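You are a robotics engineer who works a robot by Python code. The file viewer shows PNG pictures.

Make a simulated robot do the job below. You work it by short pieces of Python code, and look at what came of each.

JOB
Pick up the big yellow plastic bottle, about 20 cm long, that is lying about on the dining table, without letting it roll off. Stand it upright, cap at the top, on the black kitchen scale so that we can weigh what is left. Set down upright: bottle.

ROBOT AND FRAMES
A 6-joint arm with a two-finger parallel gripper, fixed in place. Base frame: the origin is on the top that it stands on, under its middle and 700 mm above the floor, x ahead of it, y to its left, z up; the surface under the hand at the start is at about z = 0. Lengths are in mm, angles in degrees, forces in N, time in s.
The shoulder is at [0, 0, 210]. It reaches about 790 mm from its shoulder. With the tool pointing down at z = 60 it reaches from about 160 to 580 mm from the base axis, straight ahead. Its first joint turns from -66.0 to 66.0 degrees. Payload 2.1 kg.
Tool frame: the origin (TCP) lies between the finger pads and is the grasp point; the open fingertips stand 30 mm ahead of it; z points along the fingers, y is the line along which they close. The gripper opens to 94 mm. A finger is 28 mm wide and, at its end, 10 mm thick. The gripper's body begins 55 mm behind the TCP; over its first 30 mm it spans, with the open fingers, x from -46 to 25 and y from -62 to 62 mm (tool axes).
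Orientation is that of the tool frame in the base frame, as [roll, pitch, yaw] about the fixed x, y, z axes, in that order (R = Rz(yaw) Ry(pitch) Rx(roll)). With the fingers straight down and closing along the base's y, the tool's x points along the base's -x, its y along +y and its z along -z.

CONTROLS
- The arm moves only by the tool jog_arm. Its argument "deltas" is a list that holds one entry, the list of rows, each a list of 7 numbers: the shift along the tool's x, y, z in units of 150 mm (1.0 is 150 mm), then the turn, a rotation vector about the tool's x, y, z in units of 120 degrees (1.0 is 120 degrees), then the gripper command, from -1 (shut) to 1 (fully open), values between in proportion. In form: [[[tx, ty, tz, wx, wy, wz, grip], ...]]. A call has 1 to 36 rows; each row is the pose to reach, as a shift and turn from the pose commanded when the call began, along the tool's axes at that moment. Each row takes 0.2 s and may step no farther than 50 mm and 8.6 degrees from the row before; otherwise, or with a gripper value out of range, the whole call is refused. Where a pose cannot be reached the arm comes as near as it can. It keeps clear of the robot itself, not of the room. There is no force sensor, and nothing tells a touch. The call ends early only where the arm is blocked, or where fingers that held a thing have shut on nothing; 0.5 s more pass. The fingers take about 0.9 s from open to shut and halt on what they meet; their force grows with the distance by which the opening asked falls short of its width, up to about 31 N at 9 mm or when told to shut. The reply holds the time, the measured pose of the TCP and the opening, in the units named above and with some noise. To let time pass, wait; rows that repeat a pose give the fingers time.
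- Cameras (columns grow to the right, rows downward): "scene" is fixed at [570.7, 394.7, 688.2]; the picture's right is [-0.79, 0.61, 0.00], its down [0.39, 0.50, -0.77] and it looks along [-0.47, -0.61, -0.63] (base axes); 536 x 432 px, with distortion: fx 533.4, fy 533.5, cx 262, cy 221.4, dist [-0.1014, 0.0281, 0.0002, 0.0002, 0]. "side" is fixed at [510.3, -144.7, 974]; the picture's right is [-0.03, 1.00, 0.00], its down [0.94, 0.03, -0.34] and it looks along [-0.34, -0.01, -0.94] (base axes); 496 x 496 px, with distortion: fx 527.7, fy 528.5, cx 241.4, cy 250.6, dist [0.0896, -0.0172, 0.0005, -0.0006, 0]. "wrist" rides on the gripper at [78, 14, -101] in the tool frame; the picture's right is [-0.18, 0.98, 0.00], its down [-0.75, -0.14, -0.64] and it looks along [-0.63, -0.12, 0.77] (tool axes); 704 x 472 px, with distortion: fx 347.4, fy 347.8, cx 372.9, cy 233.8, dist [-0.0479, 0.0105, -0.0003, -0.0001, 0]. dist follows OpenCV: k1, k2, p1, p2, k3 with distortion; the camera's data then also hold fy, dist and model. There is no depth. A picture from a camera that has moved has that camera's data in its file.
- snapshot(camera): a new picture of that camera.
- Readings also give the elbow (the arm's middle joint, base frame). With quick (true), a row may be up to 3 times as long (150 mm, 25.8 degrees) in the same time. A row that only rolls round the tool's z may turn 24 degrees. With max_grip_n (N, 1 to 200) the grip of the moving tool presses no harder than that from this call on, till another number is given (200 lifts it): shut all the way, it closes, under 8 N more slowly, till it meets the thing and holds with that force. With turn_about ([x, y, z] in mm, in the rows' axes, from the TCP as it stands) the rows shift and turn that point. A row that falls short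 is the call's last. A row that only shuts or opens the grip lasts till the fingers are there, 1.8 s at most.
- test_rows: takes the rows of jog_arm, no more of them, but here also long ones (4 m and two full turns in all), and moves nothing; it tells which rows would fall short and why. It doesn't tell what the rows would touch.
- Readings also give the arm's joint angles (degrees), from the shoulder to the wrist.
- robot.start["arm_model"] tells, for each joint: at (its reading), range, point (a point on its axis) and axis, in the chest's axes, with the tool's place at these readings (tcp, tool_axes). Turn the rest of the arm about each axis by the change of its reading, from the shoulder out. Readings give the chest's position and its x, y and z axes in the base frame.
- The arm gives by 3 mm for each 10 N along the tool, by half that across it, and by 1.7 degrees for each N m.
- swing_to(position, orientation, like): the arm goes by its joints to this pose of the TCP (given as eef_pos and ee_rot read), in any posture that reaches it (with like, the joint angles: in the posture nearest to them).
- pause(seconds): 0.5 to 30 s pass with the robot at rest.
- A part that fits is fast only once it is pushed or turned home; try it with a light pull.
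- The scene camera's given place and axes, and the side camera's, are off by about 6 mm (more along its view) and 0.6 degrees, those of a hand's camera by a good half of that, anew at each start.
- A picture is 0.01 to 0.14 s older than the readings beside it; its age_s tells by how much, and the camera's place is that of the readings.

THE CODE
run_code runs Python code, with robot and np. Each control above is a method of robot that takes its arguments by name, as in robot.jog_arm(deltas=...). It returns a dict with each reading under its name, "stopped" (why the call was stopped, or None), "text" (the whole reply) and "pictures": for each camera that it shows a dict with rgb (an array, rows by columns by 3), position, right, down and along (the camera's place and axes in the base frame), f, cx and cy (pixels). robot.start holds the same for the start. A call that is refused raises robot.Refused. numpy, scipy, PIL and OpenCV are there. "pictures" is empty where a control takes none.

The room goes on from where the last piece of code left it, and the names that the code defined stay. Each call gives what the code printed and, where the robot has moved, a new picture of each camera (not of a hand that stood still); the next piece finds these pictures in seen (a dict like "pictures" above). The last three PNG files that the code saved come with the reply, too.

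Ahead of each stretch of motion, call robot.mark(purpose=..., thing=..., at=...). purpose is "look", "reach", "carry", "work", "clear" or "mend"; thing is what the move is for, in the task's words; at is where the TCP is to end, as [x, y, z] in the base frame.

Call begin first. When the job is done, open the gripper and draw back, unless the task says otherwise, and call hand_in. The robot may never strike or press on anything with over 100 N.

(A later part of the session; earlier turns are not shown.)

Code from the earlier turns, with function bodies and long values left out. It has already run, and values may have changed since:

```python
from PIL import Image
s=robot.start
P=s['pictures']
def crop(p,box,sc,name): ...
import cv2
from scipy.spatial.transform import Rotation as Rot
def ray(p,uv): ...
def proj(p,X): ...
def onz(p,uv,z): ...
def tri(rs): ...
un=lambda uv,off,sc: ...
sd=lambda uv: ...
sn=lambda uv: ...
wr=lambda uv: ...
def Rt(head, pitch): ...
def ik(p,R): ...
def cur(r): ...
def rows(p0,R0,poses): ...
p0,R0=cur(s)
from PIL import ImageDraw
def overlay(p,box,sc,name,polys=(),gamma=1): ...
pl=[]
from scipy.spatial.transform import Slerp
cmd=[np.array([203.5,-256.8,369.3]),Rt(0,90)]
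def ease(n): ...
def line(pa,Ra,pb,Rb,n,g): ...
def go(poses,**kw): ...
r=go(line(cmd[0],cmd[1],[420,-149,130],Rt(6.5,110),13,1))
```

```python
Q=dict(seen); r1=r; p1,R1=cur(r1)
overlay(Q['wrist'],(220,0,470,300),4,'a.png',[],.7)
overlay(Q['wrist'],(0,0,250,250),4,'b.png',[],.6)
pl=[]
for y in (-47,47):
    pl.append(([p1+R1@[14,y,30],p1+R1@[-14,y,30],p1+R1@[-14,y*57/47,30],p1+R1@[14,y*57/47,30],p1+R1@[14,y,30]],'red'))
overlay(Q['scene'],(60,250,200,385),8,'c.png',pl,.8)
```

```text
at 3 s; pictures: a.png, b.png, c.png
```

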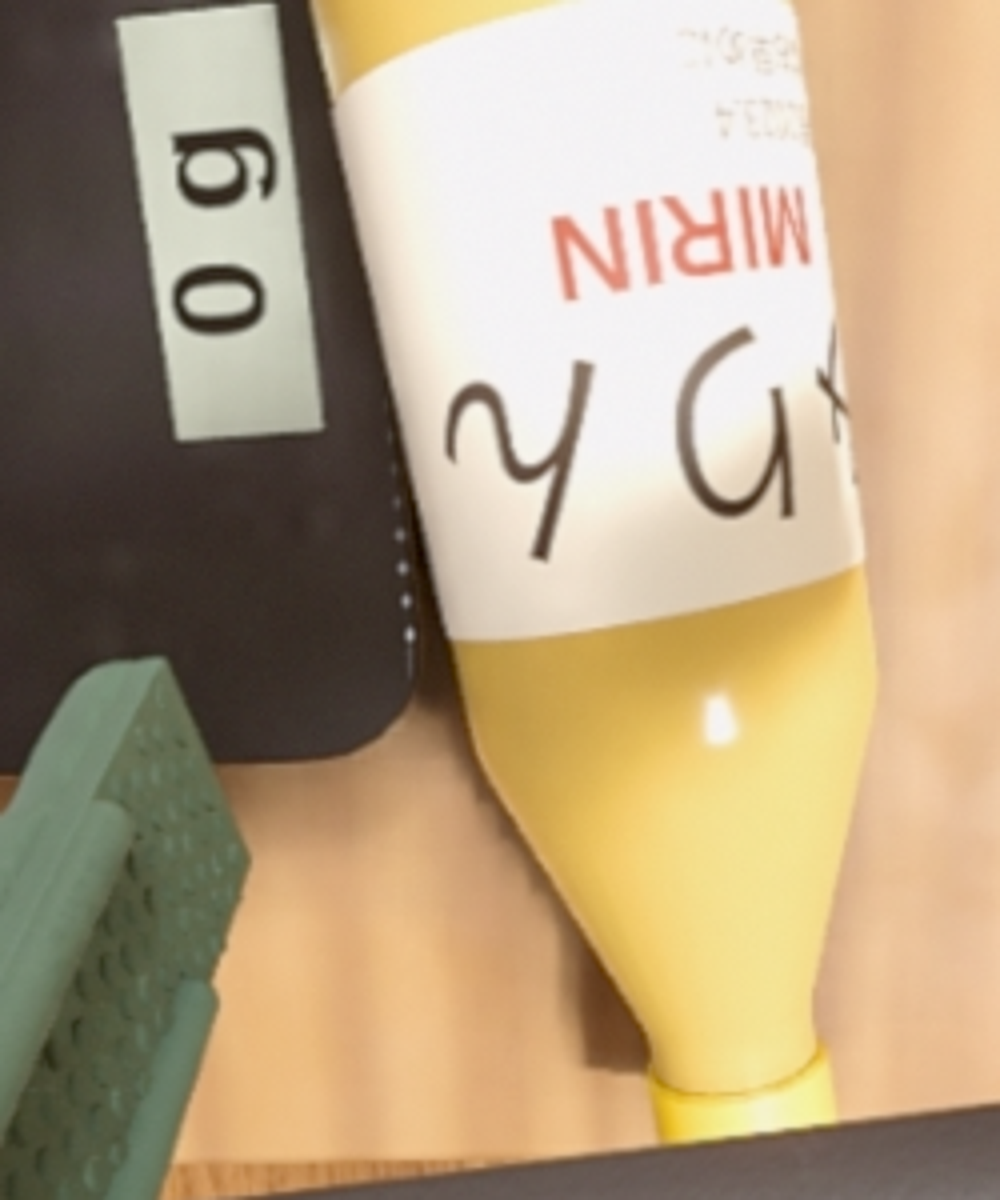

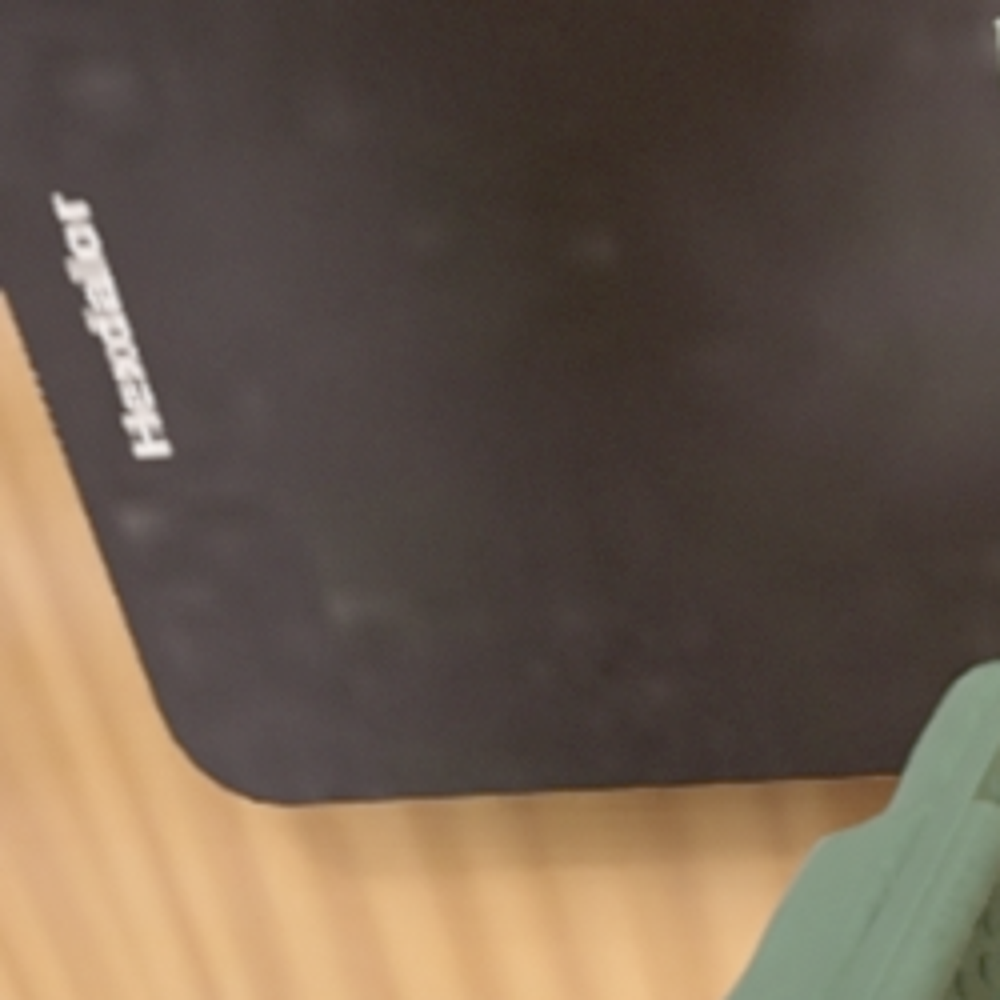

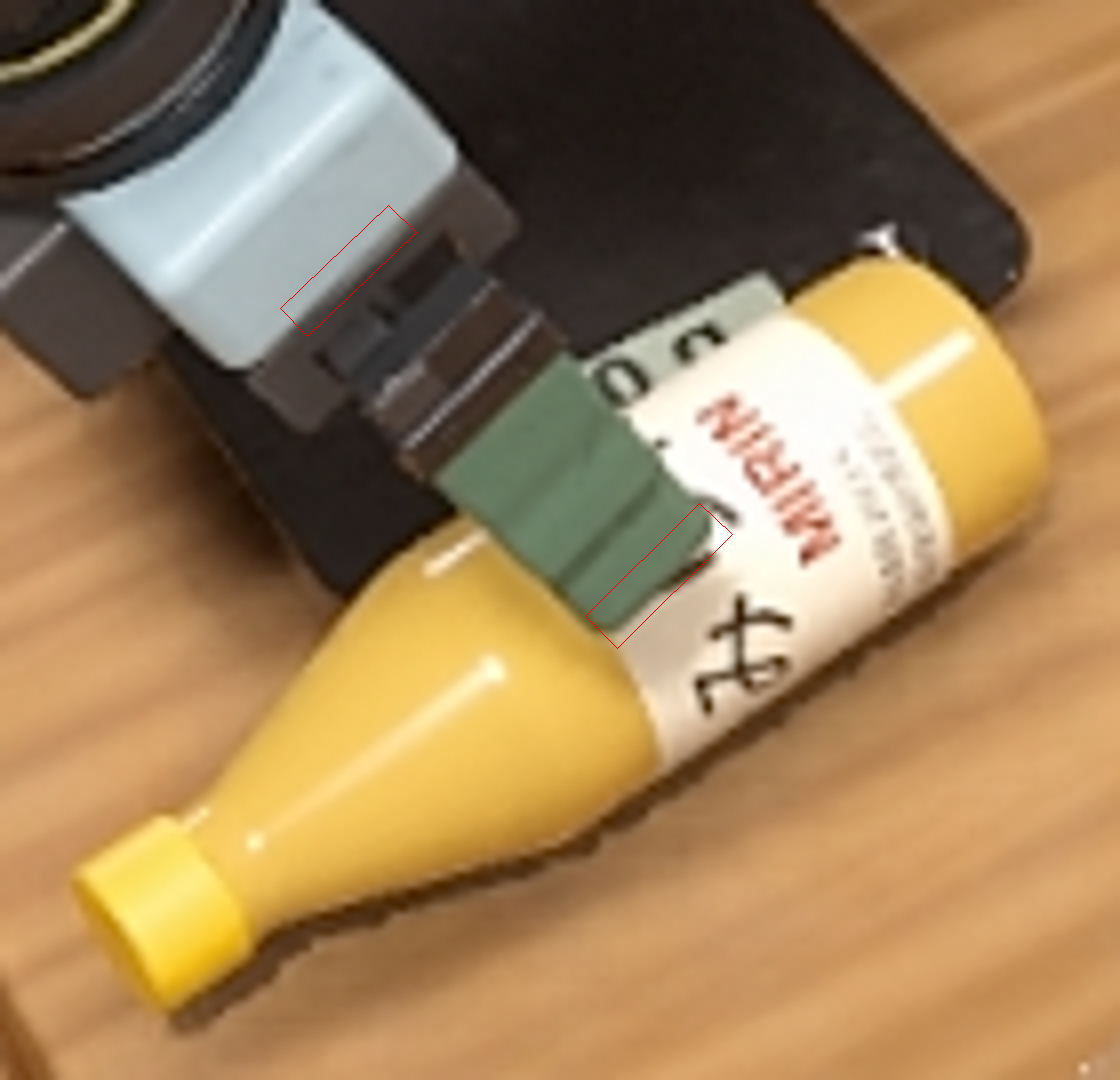

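```python
from scipy.optimize import least_squares
wa=lambda uv:un(uv,(220,0),4); wb=lambda uv:un(uv,(0,0),4)
def adj(p,e):
    M=np.stack([p['right'],p['down'],p['along']],1); M2=M@Rot.from_rotvec(e[3:6],degrees=True).as_matrix()
    q=dict(p); q['position']=p['position']+M@e[:3]; q['right'],q['down'],q['along']=M2.T; return q
FF={'dTL':('s',dict(sd=sd((630,264)),sn=sn((573,420)),w0=wr((611,292)),w1=wa((116,19)))),
'dBL':('s',dict(sd=sd((621,433)),sn=sn((423,498)),w0=wr((629,450)),w1=wa((177,441)))),
'dTR':('s',dict(sd=sd((698,266)),w0=wr((683,278)),w1=wa((275,3)))),
'dBR':('s',dict(sd=sd((690,436)),w0=wr((698,438)),w1=wa((325,428)))),
'T':('f',dict(sd=sd((670,198)),sn=sn((655,402)),w0=wr((644,212)))),
'logo':('s',dict(sd=sd((172,340)),sn=sn((292,210)),w0=wr((172,452)),w1=wb((112,332)))),
'spot':('s',dict(sd=sd((428,330)),sn=sn((417,339)),w0=wr((418,395)),w1=wb((598,248)))),
'n1':('b',dict(sd=sd((793,472)),sn=sn((437,551)),w0=wr((830,525)),w1=wa((540,558)))),
'n2':('b',dict(sd=sd((818,404)),sn=sn((513,510)),w0=wr((852,470)),w1=wa((584,362)))),
'r1':('b',dict(sd=sd((880,400)),sn=sn((555,565)),w1=wa((750,330)))),
'r2':('b',dict(sd=sd((890,466)),sn=sn((532,618)),w1=wa((788,518)))),
'knot':('t',dict(sd=un((608,583),(0,0),3),sn=un((432,682),(130,0),3))),
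'corner':('t',dict(sd=(30.5,439.5),w0=wr((70,800))))}
sil=[('w1',wa(u)) for u in [(333,100),(393,400),(449,638),(800,40),(832,300),(864,560)]]+[('sd',sd(u)) for u in [(725,295),(745,515),(903,287),(925,500)]]+[('sn',sn(u)) for u in [(515,735),(697,607),(400,565),(585,445)]]+[('w0',wr(u)) for u in [(728,350),(770,535)]]
def cams(x): return dict(sd=adj(P['side'],x[0:6]),sn=adj(P['scene'],x[6:12]),w0=adj(adj(P['wrist'],x[12:18]),x[23:29]),w1=adj(adj(Q['wrist'],x[12:18]),x[29:35]))
def res(x):
    C=cams(x); zs,rb,yb,ang,dl=x[18:23]; X=x[35:].reshape(-1,3)
    o=[x[0:6]/[4,4,7,.4,.4,.4],x[6:12]/[4,4,7,.4,.4,.4],x[12:18]/[2,2,3,.25,.25,.25],x[23:29]/[.5,.5,.5,.08,.08,.08],x[29:35]/[.5,.5,.5,.08,.08,.08],[dl/1.]]
    A=np.array([390,yb,rb]); u=np.array([np.cos(np.radians(ang)),np.sin(np.radians(ang)),0])
    for Xi,(t,ob) in zip(X,FF.values()):
        for c,uv in ob.items(): o.append((proj(C[c],Xi)[0]-uv)/.5)
        if t=='s': o.append([(Xi[2]-zs)/.4])
        if t=='t': o.append([Xi[2]/.5])
        if t=='b': o.append([(np.linalg.norm(np.cross(Xi-A,u))-rb)/.4])
    for c,uv in sil:
        oo,d=ray(C[c],uv); n=np.cross(d,u); n/=np.linalg.norm(n); o.append([(abs((oo-A)@n)-rb)/(.4 if c=='w1' else 1)])
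    w=47+dl
    for c,T,uv in [('w0',(14,-w,30),un((724,90),(140,150),6)),('w0',(-14,-w,30),un((857,390),(140,150),6)),('w0',(14,w,30),un((130,118),(470,105),6)),('w0',(-14,w,30),un((124,475),(470,105),6)),
       ('sn',(-14,-w,30),un((232,600),(140,20),10)),('sn',(14,-w,30),un((382,555),(140,20),10)),('sd',(-14,-w,30),un((368,586),(0,0),3)),('sd',(-14,w,30),un((584,594),(0,0),3))]:
        o.append((proj(C[c],np.array([203.9,-257,369.2])+Rt(0,90)@T)[0]-uv)/1.2)
    return np.concatenate(o)
C0=cams(np.zeros(35))
x0=np.concatenate([np.zeros(18),[20,31,-156,6.5,0],np.zeros(12)]+[tri([ray(C0[c],uv) for c,uv in ob.items()])[0] for t,ob in FF.values()])
sol=least_squares(res,x0,loss='soft_l1'); x=sol.x; sig=np.sqrt(np.diag(np.linalg.inv(sol.jac.T@sol.jac)))
np.set_printoptions(precision=2)
print(sol.cost,len(sol.fun),np.abs(sol.fun).max()); print(x[:18].reshape(3,6)); print(x[18:23],sig[18:23])
for k,Xi in zip(FF,x[35:].reshape(-1,3)): print(k,Xi)
C=cams(x); zs,rb,yb,ang=x[18:22]
print('scale edge');
for uv in [(395,440),(408,570),(414,640),(412,695),(385,735),(345,757),(230,765)]: print(onz(C['w1'],wa(uv),zs-1))
print('bottle side')
for uv in [(333,100),(393,400),(449,638),(478,755),(878,675),(864,560),(650,1075),(828,1050)]: print(onz(C['w1'],wa(uv),rb+3))
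print('ends',onz(C['sd'],sd((812,222)),rb),onz(C['sd'],sd((858,818)),rb))
for uv in [(140,108),(738,125),(712,595),(85,578)]: print(onz(C['sd'],sd(uv),zs))
print('orange',tri([ray(C['sd'],(268,255)),ray(C['sn'],(263,292))]))
print('cup top',tri([ray(C['sd'],(116,224)),ray(C['sn'],(189,185))]))
```

```text
38.62608793876751 161 12.399680955585723
[[ 3.32  2.43 -6.26 -0.33  0.24  0.01]
 [ 0.24  0.69 -0.65 -0.19  0.24  0.45]
 [-1.19  1.84  1.36 -0.26  0.11 -0.09]]
[  17.81   32.21 -151.9     7.22    0.68] [0.89 0.21 0.8  0.35 0.44]
dTL [ 321.08 -226.8    17.85]
dBL [ 381.39 -226.74   17.84]
dTR [ 320.93 -202.32   17.78]
dBR [ 381.08 -201.97   17.85]
T [ 295.75 -213.56   20.55]
logo [ 352.26 -390.6    17.81]
spot [ 346.8  -298.29   17.75]
n1 [ 399.35 -163.47   61.59]
n2 [ 375.67 -155.95   64.51]
r1 [ 372.78 -134.96   58.51]
r2 [ 396.04 -130.38   57.11]
knot [  51.44 -230.66    0.09]
corner [ 524.   -497.78    0.03]
scale edge
[ 383.46 -190.99   16.81]
[ 403.98 -191.     16.81]
[ 415.51 -191.18   16.81]
[ 424.78 -192.5    16.81]
[ 431.48 -197.95   16.81]
[ 435.03 -205.46   16.81]
[ 435.57 -226.24   16.81]
bottle side
[ 338.06 -191.     35.21]
[ 377.85 -186.7    35.21]
[ 412.93 -181.66   35.21]
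[ 431.54 -178.76   35.21]
[ 421.55 -115.82   35.21]
[ 404.26 -118.01   35.21]
[ 488.54 -153.98   35.21]
[ 484.6  -123.61   35.21]
ends [ 306.09 -160.72   32.21] [ 507.82 -138.11   32.21]
[ 266.43 -412.78   17.81]
[ 266.93 -190.01   17.81]
[ 436.39 -191.47   17.81]
[ 435.34 -410.56   17.81]
orange (array([185.  , -95.62,  16.02]), [0.2, 0.2])
cup top (array([ 148.95, -381.15,   64.14]), [0.4, 0.4])
at 3 s; pictures: none, as the robot has not moved
```

```python
u=np.array([np.cos(np.radians(7.2)),np.sin(np.radians(7.2)),0]); G=np.array([390,-151.9,32.2])
Rg=Rot.from_rotvec(-12*u,degrees=True).as_matrix()@Rt(7.2,110)
pg=G-16.5*Rg[:,2]
def bez(pts,t):
    pts=[np.array(p,float) for p in pts]
    while len(pts)>1: pts=[a+(b-a)*t for a,b in zip(pts,pts[1:])]
    return pts[0]
sl=Slerp([0,1],Rot.from_matrix([cmd[1],Rg]))
poses=[(bez([cmd[0],pg-65*Rg[:,2],pg-35*Rg[:,2],pg],t),sl(min(1,t/.55)).as_matrix(),0.74) for t in ease(10)]
for p,R,g in poses:
    o=[]
    for sg in(-1,1):
        pts=np.array([p+R@[a,sg*b,c] for a in(-14,14) for b in (41,51) for c in (30,20,10,0)])
        o+=[np.linalg.norm(np.cross(pts-G,u),axis=1).min()-32.2,pts[:,2].min()]
    print(p,np.array(o))
    assert o[0]>4 and o[2]>4 and o[1]>21 and o[3]>3
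t=robot.test_rows(deltas=rows(cmd[0],cmd[1],poses)); print(t['text'])
assert 'every row' in t['text']
robot.mark(purpose='reach',thing='big yellow plastic bottle',at=pg.tolist())
r=go(poses)
```

```text
[ 419.62 -147.68  128.07] [43.19 95.53 42.55 94.55]
[ 418.48 -144.62  122.71] [38.48 91.38 38.52 87.73]
[ 416.51 -141.44  114.51] [32.02 85.02 32.33 77.46]
[ 413.67 -139.45  104.09] [24.98 76.89 24.52 64.59]
[ 410.1  -139.24   92.16] [18.58 67.54 16.11 50.13]
[ 406.09 -140.66   79.63] [12.43 55.89 10.7  36.76]
[ 402.08 -143.02   67.57] [ 9.13 43.83  8.71 24.71]
[ 398.58 -145.47   57.25] [ 8.87 33.52  8.83 14.39]
[ 396.12 -147.3    50.06] [ 9.   26.32  9.    7.2 ]
[ 395.19 -147.99   47.37] [ 8.82 23.63  8.82  4.5 ]
every row is in reach
time_s: 5.3
eef_pos: [395.0, -149.6, 46.3]
ee_rot: [-167.6, -19.7, -177.1]
width: 82.0
joint angles: [12.8, 44.8, 0.0, 130.0, -17.8, 104.9, -20.3]
elbow: [170.3, -38.6, 386.5]
joints allow a turn about the tool's z of: [190.0, -150.0]
chest position: [0.1, -0.1, 210.5]
chest axes: [[1.0, 0.0, 0.0], [0.0, 1.0, 0.0], [0.0, 0.0, 1.0]] 
stopped None 
cmd [ 395.19 -147.99   47.37] [-167.25  -19.54 -177.13]
at 5 s; pictures: scene, wrist, side
```

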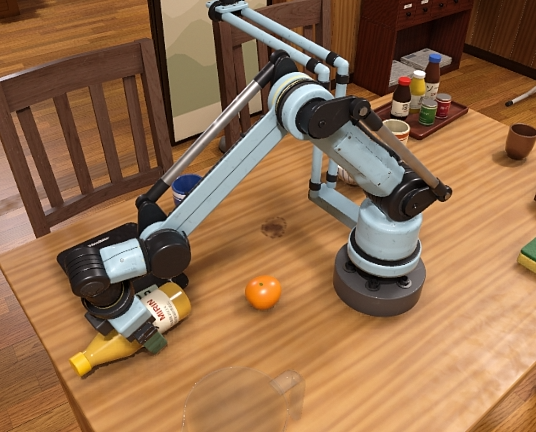

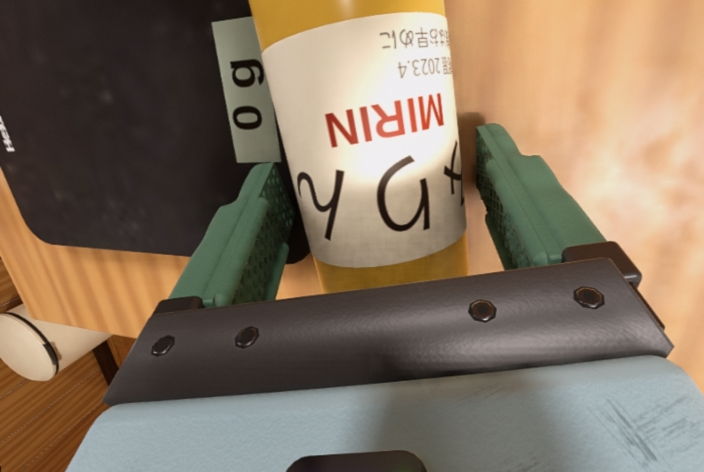

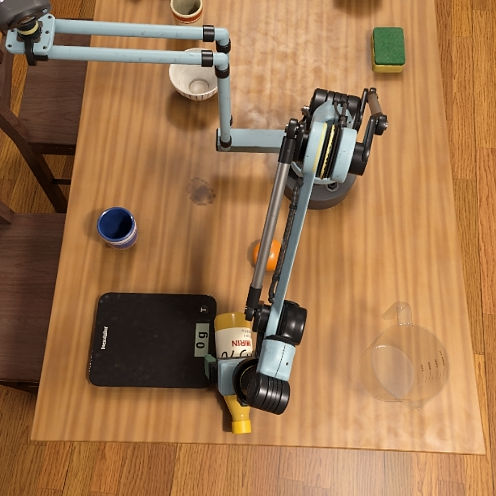

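```python
Q2=dict(seen); r2=r; p2,R2=cur(r)
cw=adj(Q2['wrist'],x[12:18])
for uv in [(261,52),(313,256),(446,15),(467,230)]:
    oo,d=ray(cw,uv); n=np.cross(d,u); n/=np.linalg.norm(n); print(uv,(oo-G)@n)
print('G in tool',R2.T@(G-p2))
robot.mark(purpose='reach',thing='big yellow plastic bottle',at=(pg+[0,1.2,0]).tolist())
r=go([(pg+[0,1.2,0],Rg,-1)])
```

```text
(261, 52) 31.06984904225364
(313, 256) 30.568691410002067
(446, 15) -32.501064123134036
(467, 230) -32.84315089700448
G in tool [ 0.06  1.22 15.09]
time_s: 6.6
eef_pos: [394.3, -147.2, 46.7]
ee_rot: [-167.5, -19.4, -177.0]
width: 64.0
joint angles: [12.5, 44.7, 0.0, 130.0, -17.7, 104.8, -20.0]
elbow: [173.5, -39.9, 387.1]
joints allow a turn about the tool's z of: [190.0, -150.0]
chest position: [0.1, -0.1, 210.5]
chest axes: [[1.0, 0.0, 0.0], [0.0, 1.0, 0.0], [0.0, 0.0, 1.0]] 
stopped None 
cmd [ 395.19 -146.79   47.37] [-167.25  -19.54 -177.13]
at 7 s; pictures: scene, wrist, side
```

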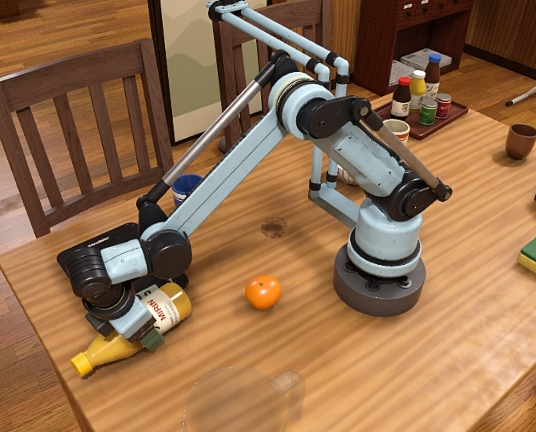

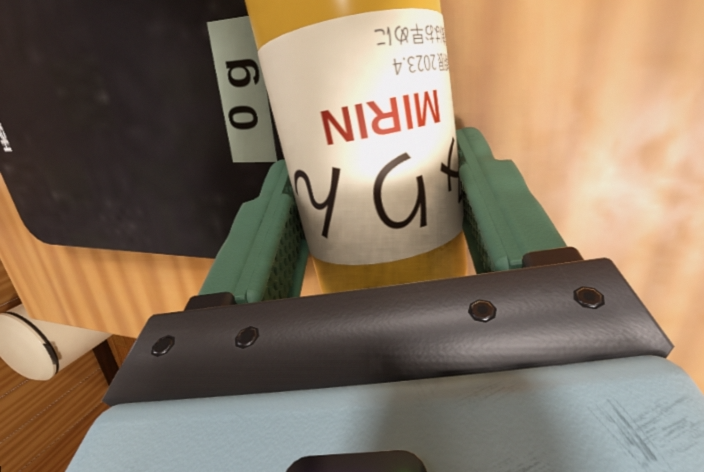

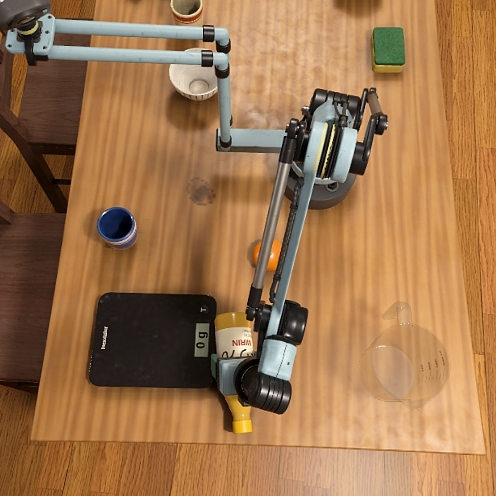

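```python
Q3=dict(seen); r3=r; p3,R3=cur(r)
def circ(c,ax,rad):
    a=np.cross(ax,[.1,.7,.3]); a/=np.linalg.norm(a); b=np.cross(ax,a)
    return [c+rad*(np.cos(t)*a+np.sin(t)*b) for t in np.linspace(0,2*np.pi,60)]
pl=[(circ(G-85*u,u,28),'red'),(circ(G-80*u,u,32.2),'blue'),(circ(G+118*u,u,16.5),'red'),(circ(G+38*u,u,32.2),'blue')]
overlay(C['w0'],(420,85,520,240),7,'a.png',pl)
overlay(C['sd'],(195,300,275,445),7,'b.png',pl)
overlay(C['sn'],(60,270,200,385),7,'c.png',pl)
Gt=R3.T@(G+[0,1,0]-p3); ut=R3.T@u; print(Gt,ut)
Rp=Rt(-68,20); Gp=np.array([354,-311,18+85.])
ph=Gp+[0,0,25]-Rp@Gt
sl=Slerp([0,1],Rot.from_matrix([Rg,Rp]))
ss=lambda t:(lambda a:a*a*(3-2*a))(np.clip(t,0,1))
N=30; poses=[]
for i in range(1,N+1):
    t=i/N
    poses.append((bez([cmd[0],cmd[0]+[0,14,170],ph+[20,10,90],ph],ss(t)),sl(ss((t-.13)/.85)).as_matrix(),-1))
for p,R,g in poses:
    b=np.array(circ(p+R@(Gt-85*ut),R@ut,32.2))
    print(p,round(b[:,2].min(),1),*ik(p,R))
print(robot.test_rows(deltas=rows(cmd[0],cmd[1],poses+[(ph-[0,0,29],Rp,-1),(ph-[0,0,20]-50*Rp[:,2],Rp,1),(ph+[0,0,50]-70*Rp[:,2],Rp,1)]))['text'])
```

```text
[-0.58 -0.1  15.56] [-0.94 -0.   -0.34]
[ 395.19 -146.66   49.02] 2.6 [ 12.38  44.53 129.66 -18.   104.88] [ 456.9  -100.27  229.18]
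[ 395.18 -146.34   53.78] 7.4 [ 12.34  43.82 128.89 -17.99 104.89] [456.89 -99.95 233.94]
[ 395.13 -146.01   61.26] 14.9 [ 12.3   42.73 127.65 -17.98 104.9 ] [456.84 -99.61 241.42]
[ 395.01 -145.91   70.99] 24.6 [ 12.29  41.36 126.01 -17.98 104.9 ] [456.71 -99.51 251.15]
[ 394.77 -146.33   82.46] 35.4 [ 12.34  39.53 124.16 -17.99 104.5 ] [455.24 -99.56 262.94]
[ 394.37 -147.54   95.14] 46.4 [ 12.46  37.18 122.22 -18.03 103.47] [451.67 -99.78 276.39]
[ 393.76 -149.79  108.5 ] 57.1 [ 12.68  34.42 120.25 -18.13 101.85] [ 446.13 -100.4   290.8 ]
[ 392.91 -153.29  122.  ] 67.2 [ 13.03  31.39 118.29 -18.32  99.69] [ 438.74 -101.56  305.42]
[ 391.8  -158.14  135.19] 76.3 [ 13.52  28.19 116.44 -18.63  97.04] [ 429.68 -103.35  319.52]
[ 390.4  -164.42  147.6 ] 84.0 [ 14.16  24.92 114.79 -19.08  93.96] [ 419.15 -105.74  332.39]
[ 388.71 -172.06  158.89] 90.3 [ 14.94  21.66 113.44 -19.7   90.5 ] [ 407.4  -108.67  343.41]
[ 386.74 -180.97  168.72] 95.0 [ 15.84  18.49 112.48 -20.5   86.74] [ 394.72 -112.01  352.02]
[ 384.51 -190.94  176.88] 98.1 [ 16.86  15.49 111.99 -21.48  82.74] [ 381.45 -115.61  357.8 ]
[ 382.04 -201.72  183.19] 99.5 [ 17.96  12.74 112.06 -22.68  78.58] [ 367.96 -119.29  360.45]
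[ 379.37 -213.01  187.57] 99.4 [ 19.11  10.31 112.74 -24.1   74.35] [ 354.63 -122.86  359.84]
[ 376.55 -224.47  190.01] 97.9 [ 20.26   8.29 114.06 -25.79  70.12] [ 341.81 -126.16  355.97]
[ 373.64 -235.78  190.55] 95.3 [ 21.37   6.79 116.04 -27.78  66.01] [ 329.84 -129.03  348.99]
[ 370.68 -246.62  189.33] 91.7 [ 22.38   5.89 118.68 -30.11  62.11] [ 318.99 -131.36  339.19]
[ 367.74 -256.69  186.51] 87.3 [ 23.26   5.68 121.95 -32.81  58.52] [ 309.48 -133.05  327.  ]
[ 364.86 -265.77  182.33] 82.4 [ 23.98   6.21 125.77 -35.9   55.33] [ 301.43 -134.09  312.91]
[ 362.1  -273.68  177.04] 77.2 [ 24.51   7.51 130.04 -39.35  52.64] [ 294.87 -134.45  297.51]
[ 359.5  -280.32  170.95] 71.8 [ 24.85   9.53 134.63 -43.07  50.5 ] [ 289.77 -134.2   281.43]
[ 357.11 -285.66  164.39] 66.5 [ 25.01  12.16 139.32 -46.92  48.92] [ 286.   -133.42  265.3 ]
[ 354.96 -289.77  157.68] 61.3 [ 25.01  15.18 143.91 -50.7   47.87] [ 283.39 -132.23  249.75]
[ 353.09 -292.75  151.17] 56.5 [ 24.91  18.35 148.16 -54.21  47.3 ] [ 281.72 -130.8   235.41]
[ 351.5  -294.77  145.21] 52.2 [ 24.73  21.39 151.86 -57.25  47.07] [ 280.74 -129.3   222.84]
[ 350.24 -296.05  140.11] 48.6 [ 24.54  24.02 154.84 -59.66  47.06] [ 280.21 -127.94  212.58]
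[ 349.31 -296.77  136.17] 45.7 [ 24.39  26.   156.98 -61.32  47.14] [ 279.93 -126.92  205.11]
[ 348.74 -297.12  133.65] 43.7 [ 24.32  27.15 158.19 -62.14  47.19] [ 279.71 -126.43  200.85]
[ 348.55 -297.22  132.77] 42.9 [ 24.34  27.43 158.49 -62.2   47.17] [ 279.55 -126.45  199.81]
every row is in reach
at 7 s; pictures: scene, wrist, side, a.png, b.png, c.png
```

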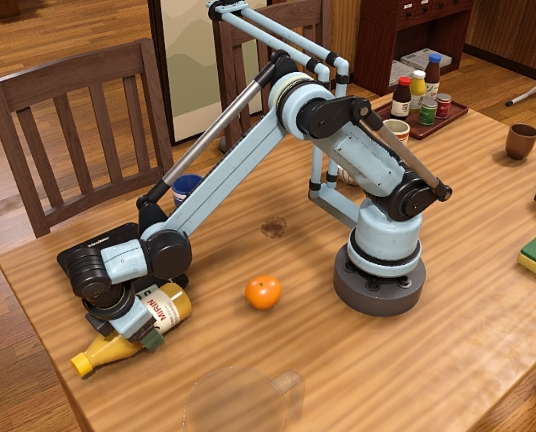

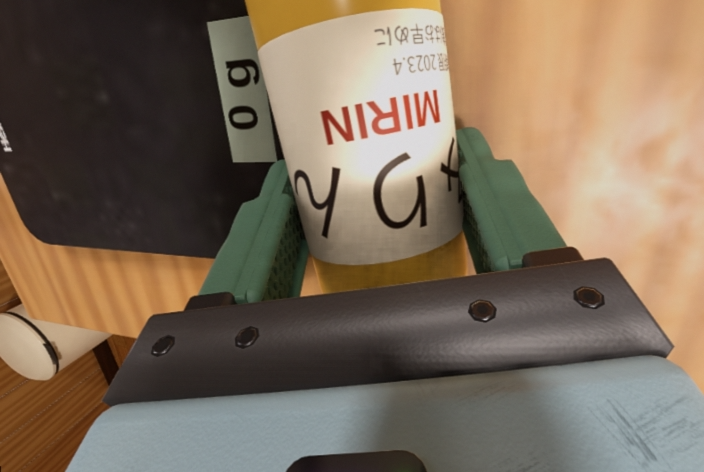

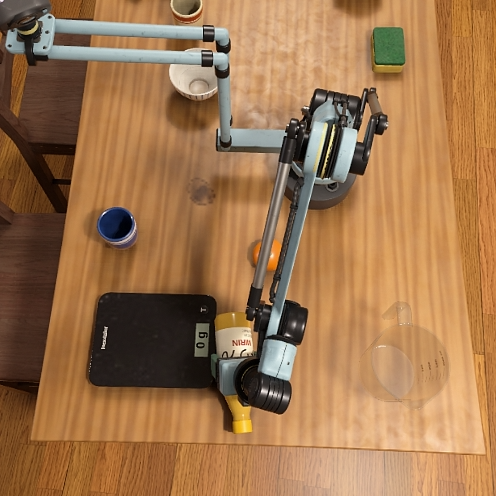

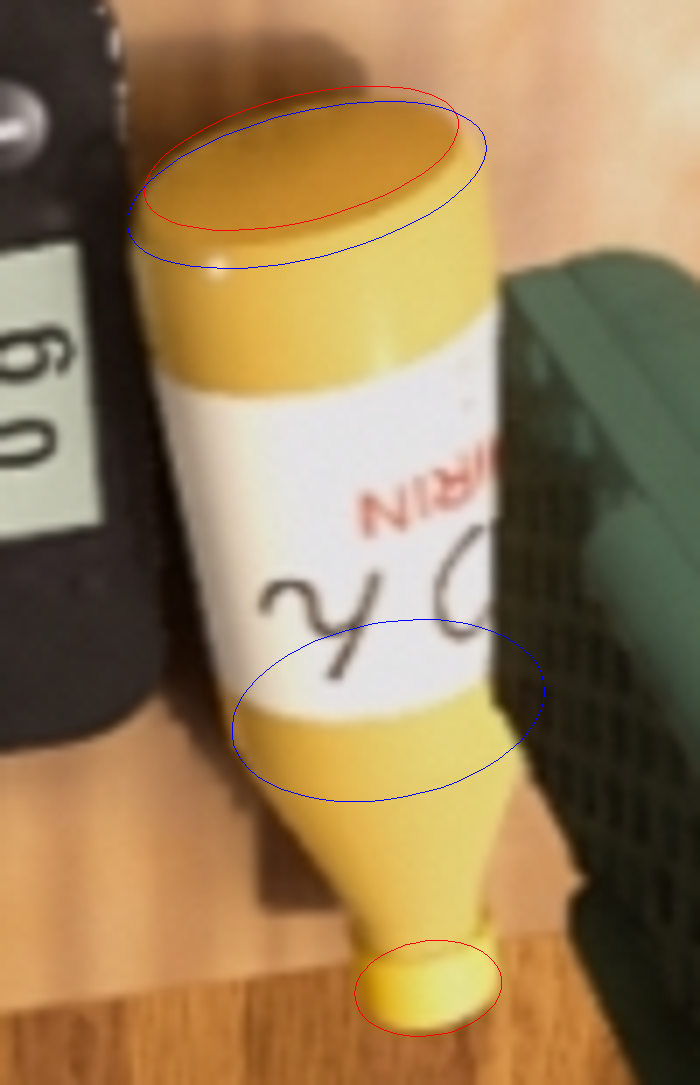

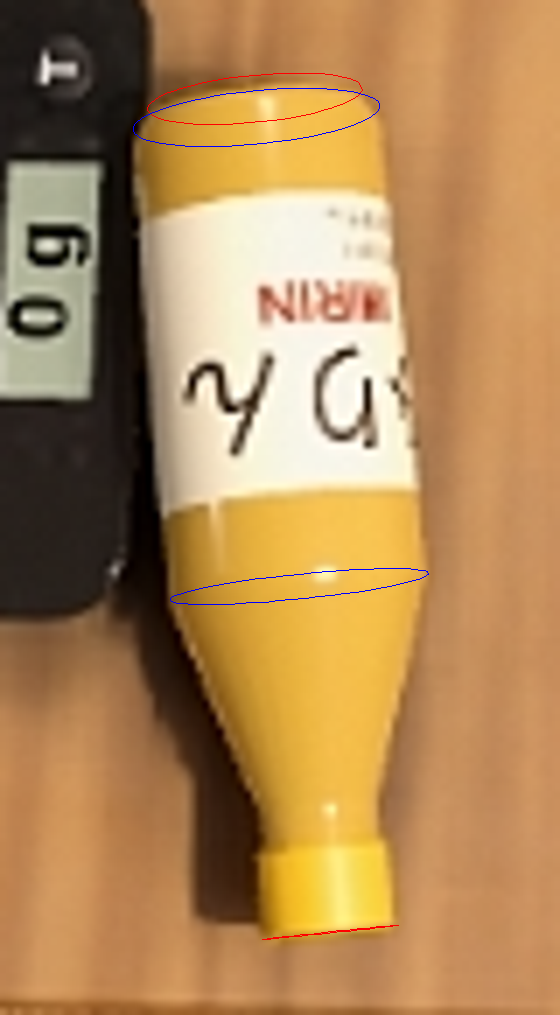

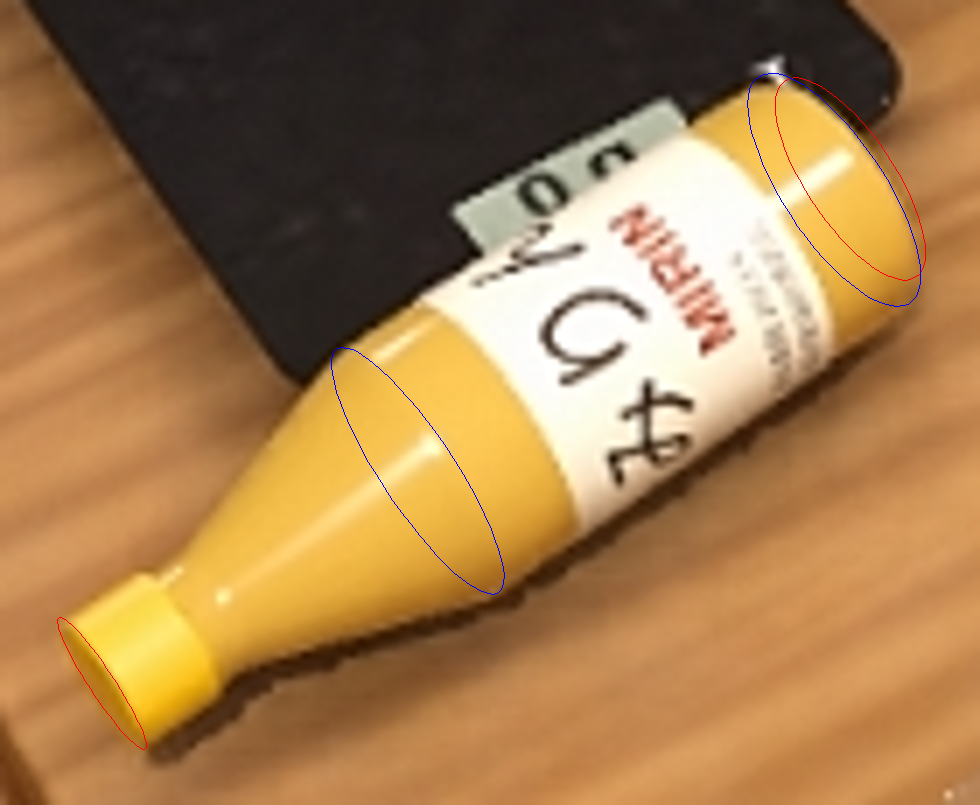

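```python
Gp=np.array([354,-311,17.8+82.]); ph=Gp+[0,0,22]-Rp@Gt
N=26; poses=[]
for i in range(1,N+1):
    t=i/N
    poses.append((bez([cmd[0],cmd[0]+[0,14,160],ph+[20,10,85],ph],ss(t)),sl(ss((t-.13)/.85)).as_matrix(),-1))
robot.mark(purpose='carry',thing='big yellow plastic bottle',at=(Gp-Rp@Gt).tolist())
r=go(poses)
```

```text
time_s: 12.2
eef_pos: [349.2, -297.0, 124.9]
ee_rot: [-179.8, 70.1, 112.2]
width: 63.2
joint angles: [24.2, 29.8, 0.0, 160.8, -62.4, 47.3, 70.4]
elbow: [113.2, -51.6, 426.3]
joints allow a turn about the tool's z of: [100.0, -240.0]
chest position: [0.1, -0.1, 210.5]
chest axes: [[1.0, 0.0, 0.0], [0.0, 1.0, 0.0], [0.0, 0.0, 1.0]] 
stopped None 
cmd [ 348.55 -297.22  126.57] [180.  70. 112.]
at 12 s; pictures: scene, wrist, side
```

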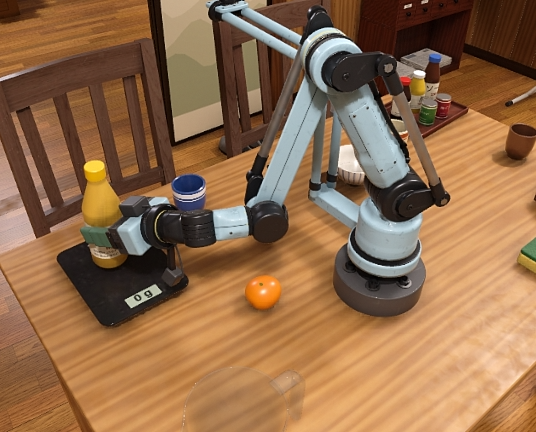

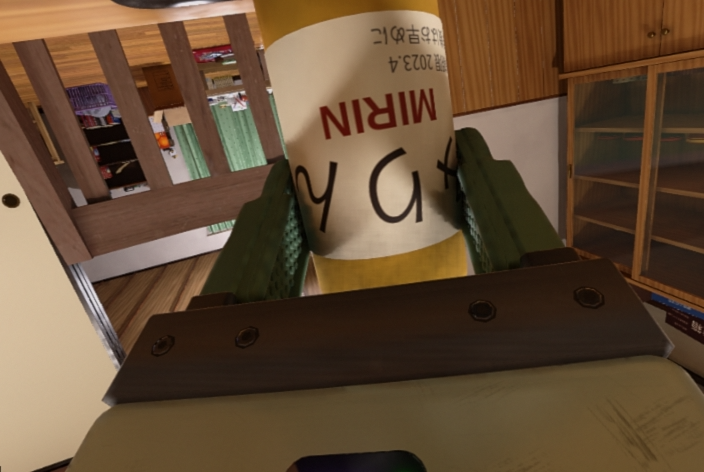

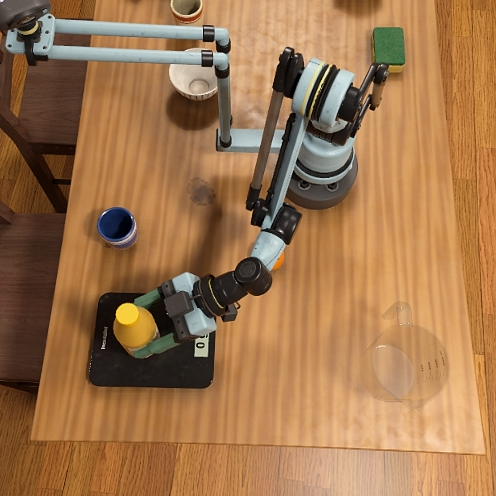

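```python
Q4=dict(seen); r4=r; p4,R4=cur(r)
c3=adj(Q3['wrist'],x[12:18]); c4=adj(Q4['wrist'],x[12:18])
def nrm(p):
    g=cv2.cvtColor(p['rgb'],cv2.COLOR_RGB2GRAY).astype(np.float32)
    bg=cv2.GaussianBlur(cv2.morphologyEx(g,cv2.MORPH_CLOSE,np.ones((13,13))),(0,0),2)
    return np.clip(g/bg*230,0,255).astype(np.uint8)
g3,g4=nrm(c3),nrm(c4); m=np.zeros_like(g3); cv2.fillPoly(m,[np.array([(365,22),(435,20),(440,140),(435,235),(312,245),(305,100)])],255)
f3=cv2.goodFeaturesToTrack(g3,80,.05,5,mask=m); f4,st,er=cv2.calcOpticalFlowPyrLK(g3,g4,f3,None,winSize=(17,17),maxLevel=2)
Xs=[]
for uv in f3[:,0]:
    oo,d=ray(c3,uv); oo=R3.T@(oo-p3)-Gt; d=R3.T@d; a=np.cross(d,ut); b=np.cross(oo,ut)
    Xs.append(oo+d*np.roots([a@a,2*a@b,b@b-32**2]).real.min())
Xs=np.array(Xs)
so=least_squares(lambda e:(proj(c4,p4+(Gt+e[:3]+Rot.from_rotvec(e[3:],degrees=True).apply(Xs))@R4.T)-f4[:,0]).ravel(),np.zeros(6),loss='soft_l1',f_scale=.3)
print(len(Xs),so.x,np.median(np.abs(so.fun)))
Gt2=Gt+so.x[:3]; ut2=Rot.from_rotvec(so.x[3:],degrees=True).apply(ut)
Gw=p4+R4@Gt2; uw=R4@ut2; print('axis deg',np.degrees(uw[:2]),'base',Gw-82*uw, 'cam',c4['position'])
pl=[(circ(Gw-82*uw,uw,28),'red'),(circ(Gw-78*uw,uw,32),'blue'),(circ(Gw+117*uw,uw,16),'red')]
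overlay(adj(Q4['scene'],x[6:12]),(50,150,210,330),6,'a.png',pl,.8)
overlay(adj(Q4['side'],x[:6]),(80,260,260,400),6,'b.png',pl,.8)
```

```text
75 [ 0.8  -0.49  3.86 -1.94 -3.45 -0.69] 0.12775300118962463
axis deg [-1.28  3.13] base [ 357.29 -318.56   36.23] cam [ 315.94 -181.22   87.55]
at 12 s; pictures: a.png, b.png
```

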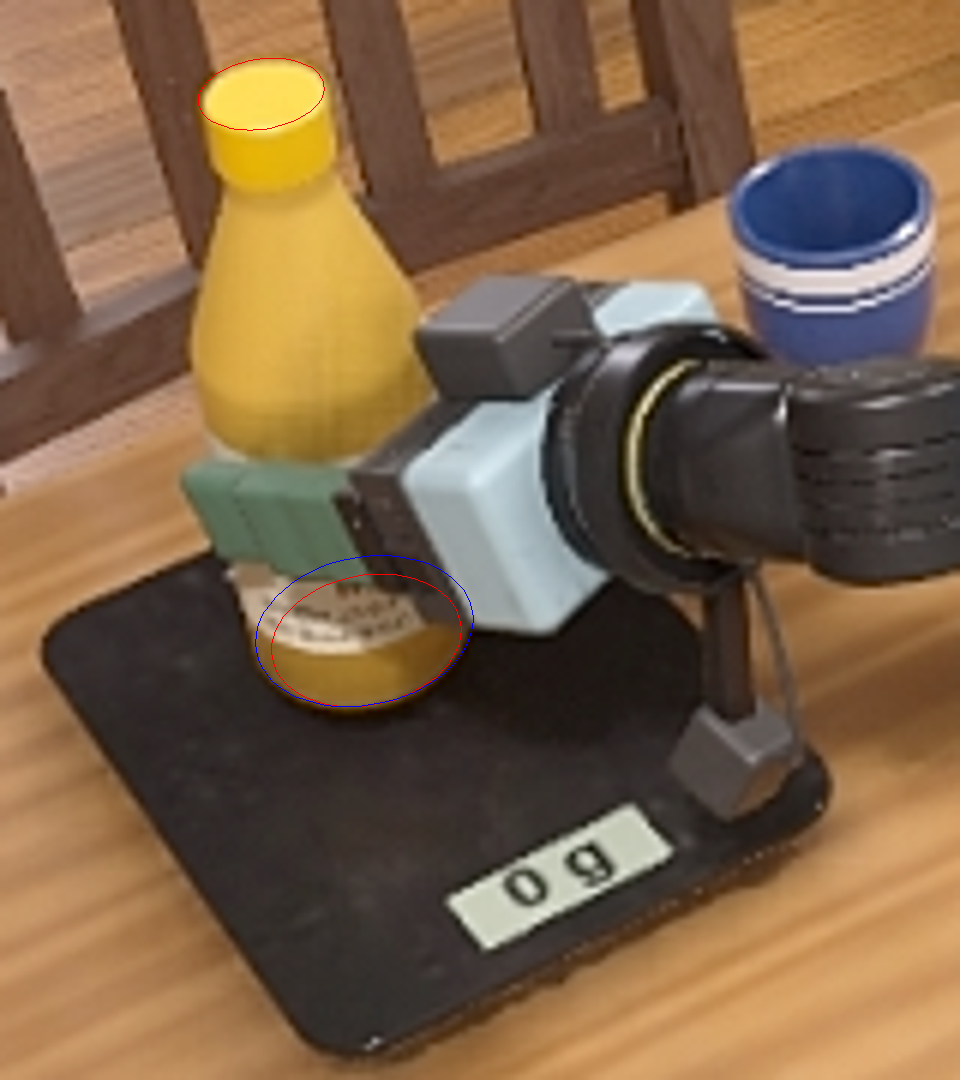

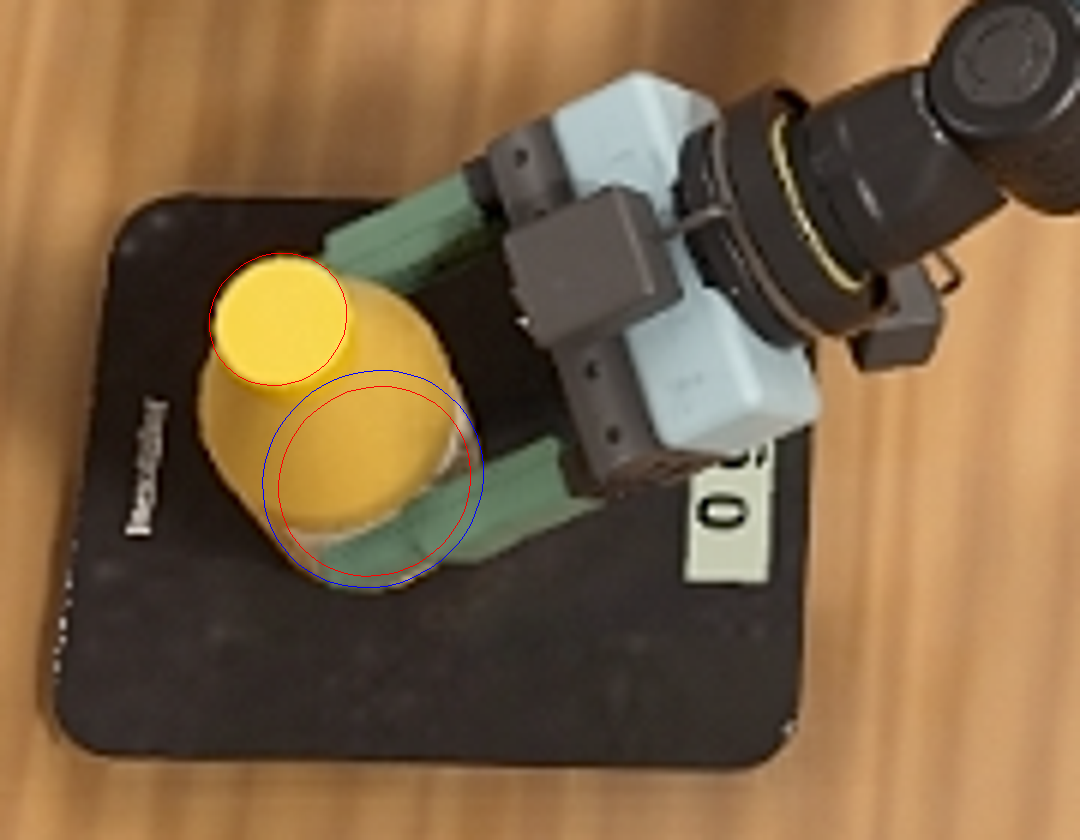

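```python
dR=Rot.from_rotvec(np.cross(uw,[0,0,1])).as_matrix()
B=Gw-82*uw; Bt=np.array([355.5,-316,16.5])
pf=Bt+dR@(p4-B)+(cmd[0]-p4); Rf=dR@cmd[1]
poses=line(cmd[0],cmd[1],pf,Rf,7,-1)
t=robot.test_rows(deltas=rows(cmd[0],cmd[1],poses)); print(t['text'],pf,ik(pf,Rf))
assert 'every row' in t['text']
robot.mark(purpose='carry',thing='big yellow plastic bottle',at=pf.tolist())
r=go(poses)
S=robot.snapshot(camera='scene')['pictures']['scene']
overlay(adj(S,x[6:12]),(50,150,210,330),6,'a.png',[(circ(np.array([355.5,-316,17.8]),np.array([0,0,1]),28),'red'),(circ(np.array([355.5,-316,217]),np.array([0,0,1]),16),'red')],.8)
```

```text
every row is in reach [ 348.75 -299.53  108.04] (array([ 25.25,  31.82, 161.51, -57.51,  47.62]), array([ 281.37, -132.72,  185.82]))
time_s: 13.9
eef_pos: [350.4, -299.2, 108.3]
ee_rot: [-179.8, 66.7, 112.3]
width: 63.2
joint angles: [25.2, 32.1, 0.0, 161.6, -57.7, 47.6, 66.8]
elbow: [119.5, -58.0, 421.8]
joints allow a turn about the tool's z of: [100.0, -240.0]
chest position: [0.1, -0.1, 210.5]
chest axes: [[1.0, 0.0, 0.0], [0.0, 1.0, 0.0], [0.0, 0.0, 1.0]] 
stopped None 
cmd [ 348.75 -299.53  108.04] [-179.96   66.62  112.03]
at 14 s; pictures: scene, wrist, side, a.png
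```

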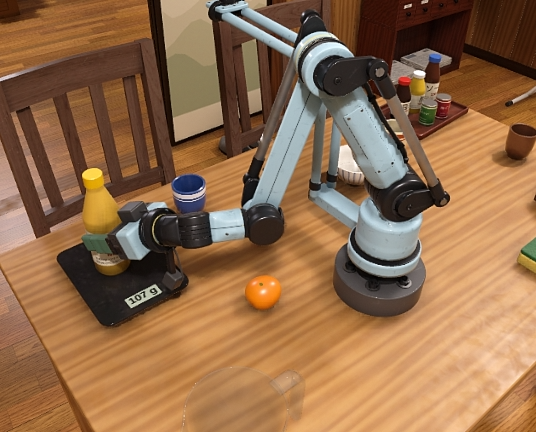

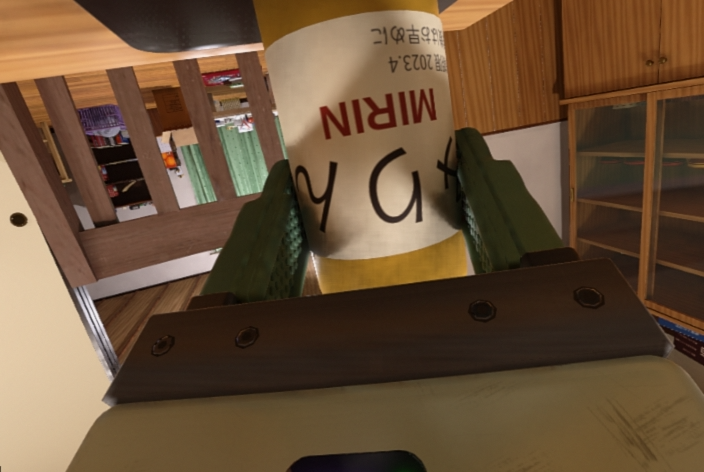

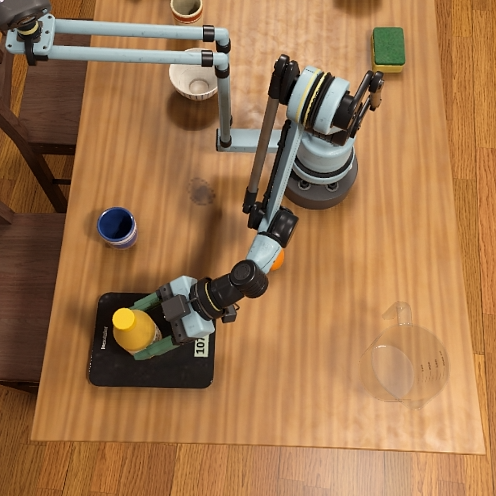

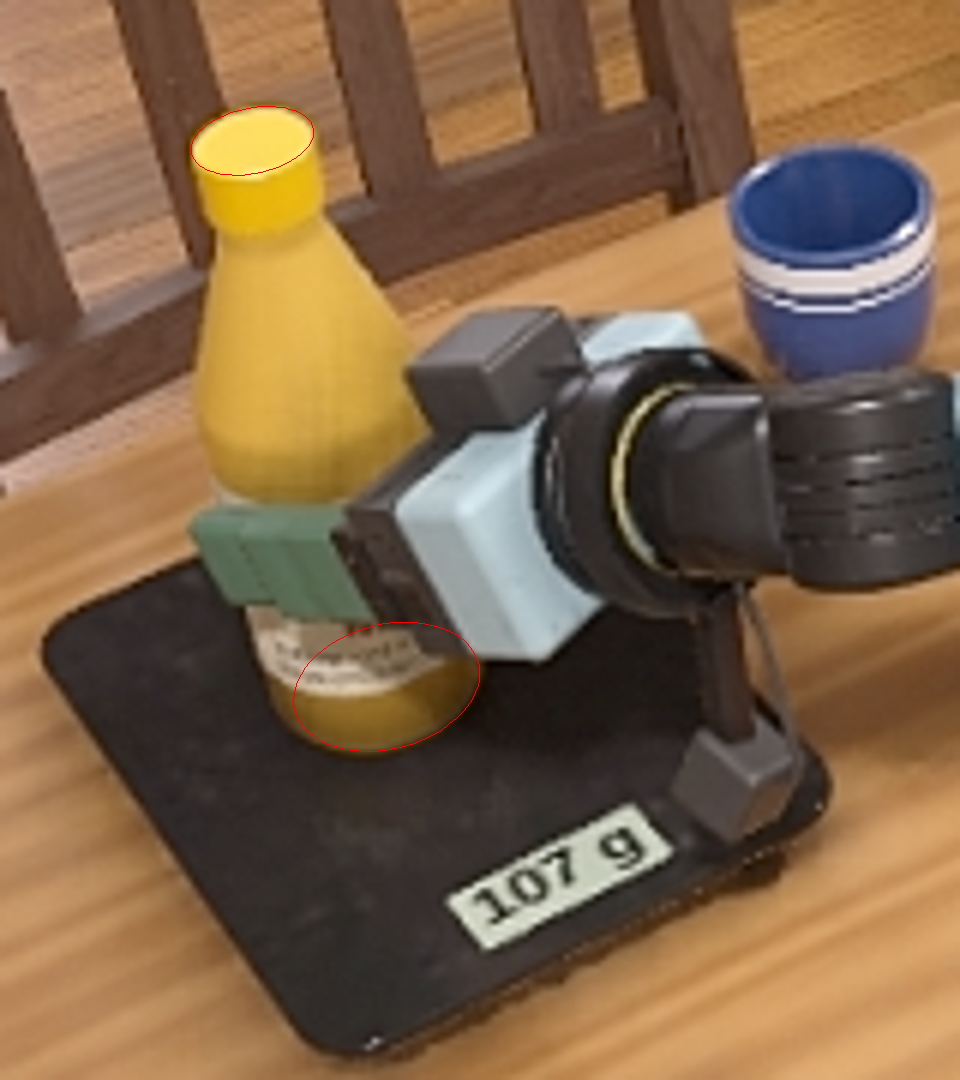

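```python
pe=pf-80*Rf[:,2]+[0,0,65]
poses=[(pf,Rf,1),(pf,Rf,1),(pf,Rf,1)]
back=[(bez([pf,pf-55*Rf[:,2]+[0,0,8],pe],t),Rf,1) for t in ease(9)]
t=robot.test_rows(deltas=rows(cmd[0],cmd[1],back)); print(t['text'],ik(pe,Rf))
assert 'every row' in t['text']
robot.mark(purpose='clear',thing='big yellow plastic bottle',at=pe.tolist())
r=go([(pf,Rf,1)])
assert r['width']>85
r=go(back)
S=robot.snapshot(camera='scene')['pictures']['scene']; S2=robot.snapshot(camera='side')['pictures']['side']
overlay(S,(50,150,210,330),5,'a.png'); overlay(S2,(80,260,260,400),5,'b.png')
```

```text
every row is in reach (array([ 14.28,  -3.22, 135.25, -61.8 ,  57.1 ]), array([253.87, -64.63, 282.57]))
time_s: 14.8
eef_pos: [350.3, -299.3, 108.3]
ee_rot: [-179.9, 66.7, 112.2]
width: 94.2
joint angles: [25.2, 32.1, 0.0, 161.6, -57.7, 47.6, 66.8]
elbow: [119.5, -58.0, 421.8]
joints allow a turn about the tool's z of: [100.0, -240.0]
chest position: [0.1, -0.1, 210.5]
chest axes: [[1.0, 0.0, 0.0], [0.0, 1.0, 0.0], [0.0, 0.0, 1.0]] 
stopped None 
cmd [ 348.75 -299.53  108.04] [-179.96   66.62  112.03]
time_s: 17.0
eef_pos: [320.6, -230.1, 205.5]
ee_rot: [-179.8, 66.7, 112.3]
width: 94.2
joint angles: [14.1, -3.6, 0.0, 134.9, -61.9, 57.3, 73.9]
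elbow: [-13.2, 3.1, 459.9]
joints allow a turn about the tool's z of: [90.0, -240.0]
chest position: [0.1, -0.1, 210.5]
chest axes: [[1.0, 0.0, 0.0], [0.0, 1.0, 0.0], [0.0, 0.0, 1.0]] 
stopped None 
cmd [ 321.25 -231.45  204.79] [-179.96   66.62  112.03]
at 17 s; pictures: scene, wrist, side, a.png, b.png
```

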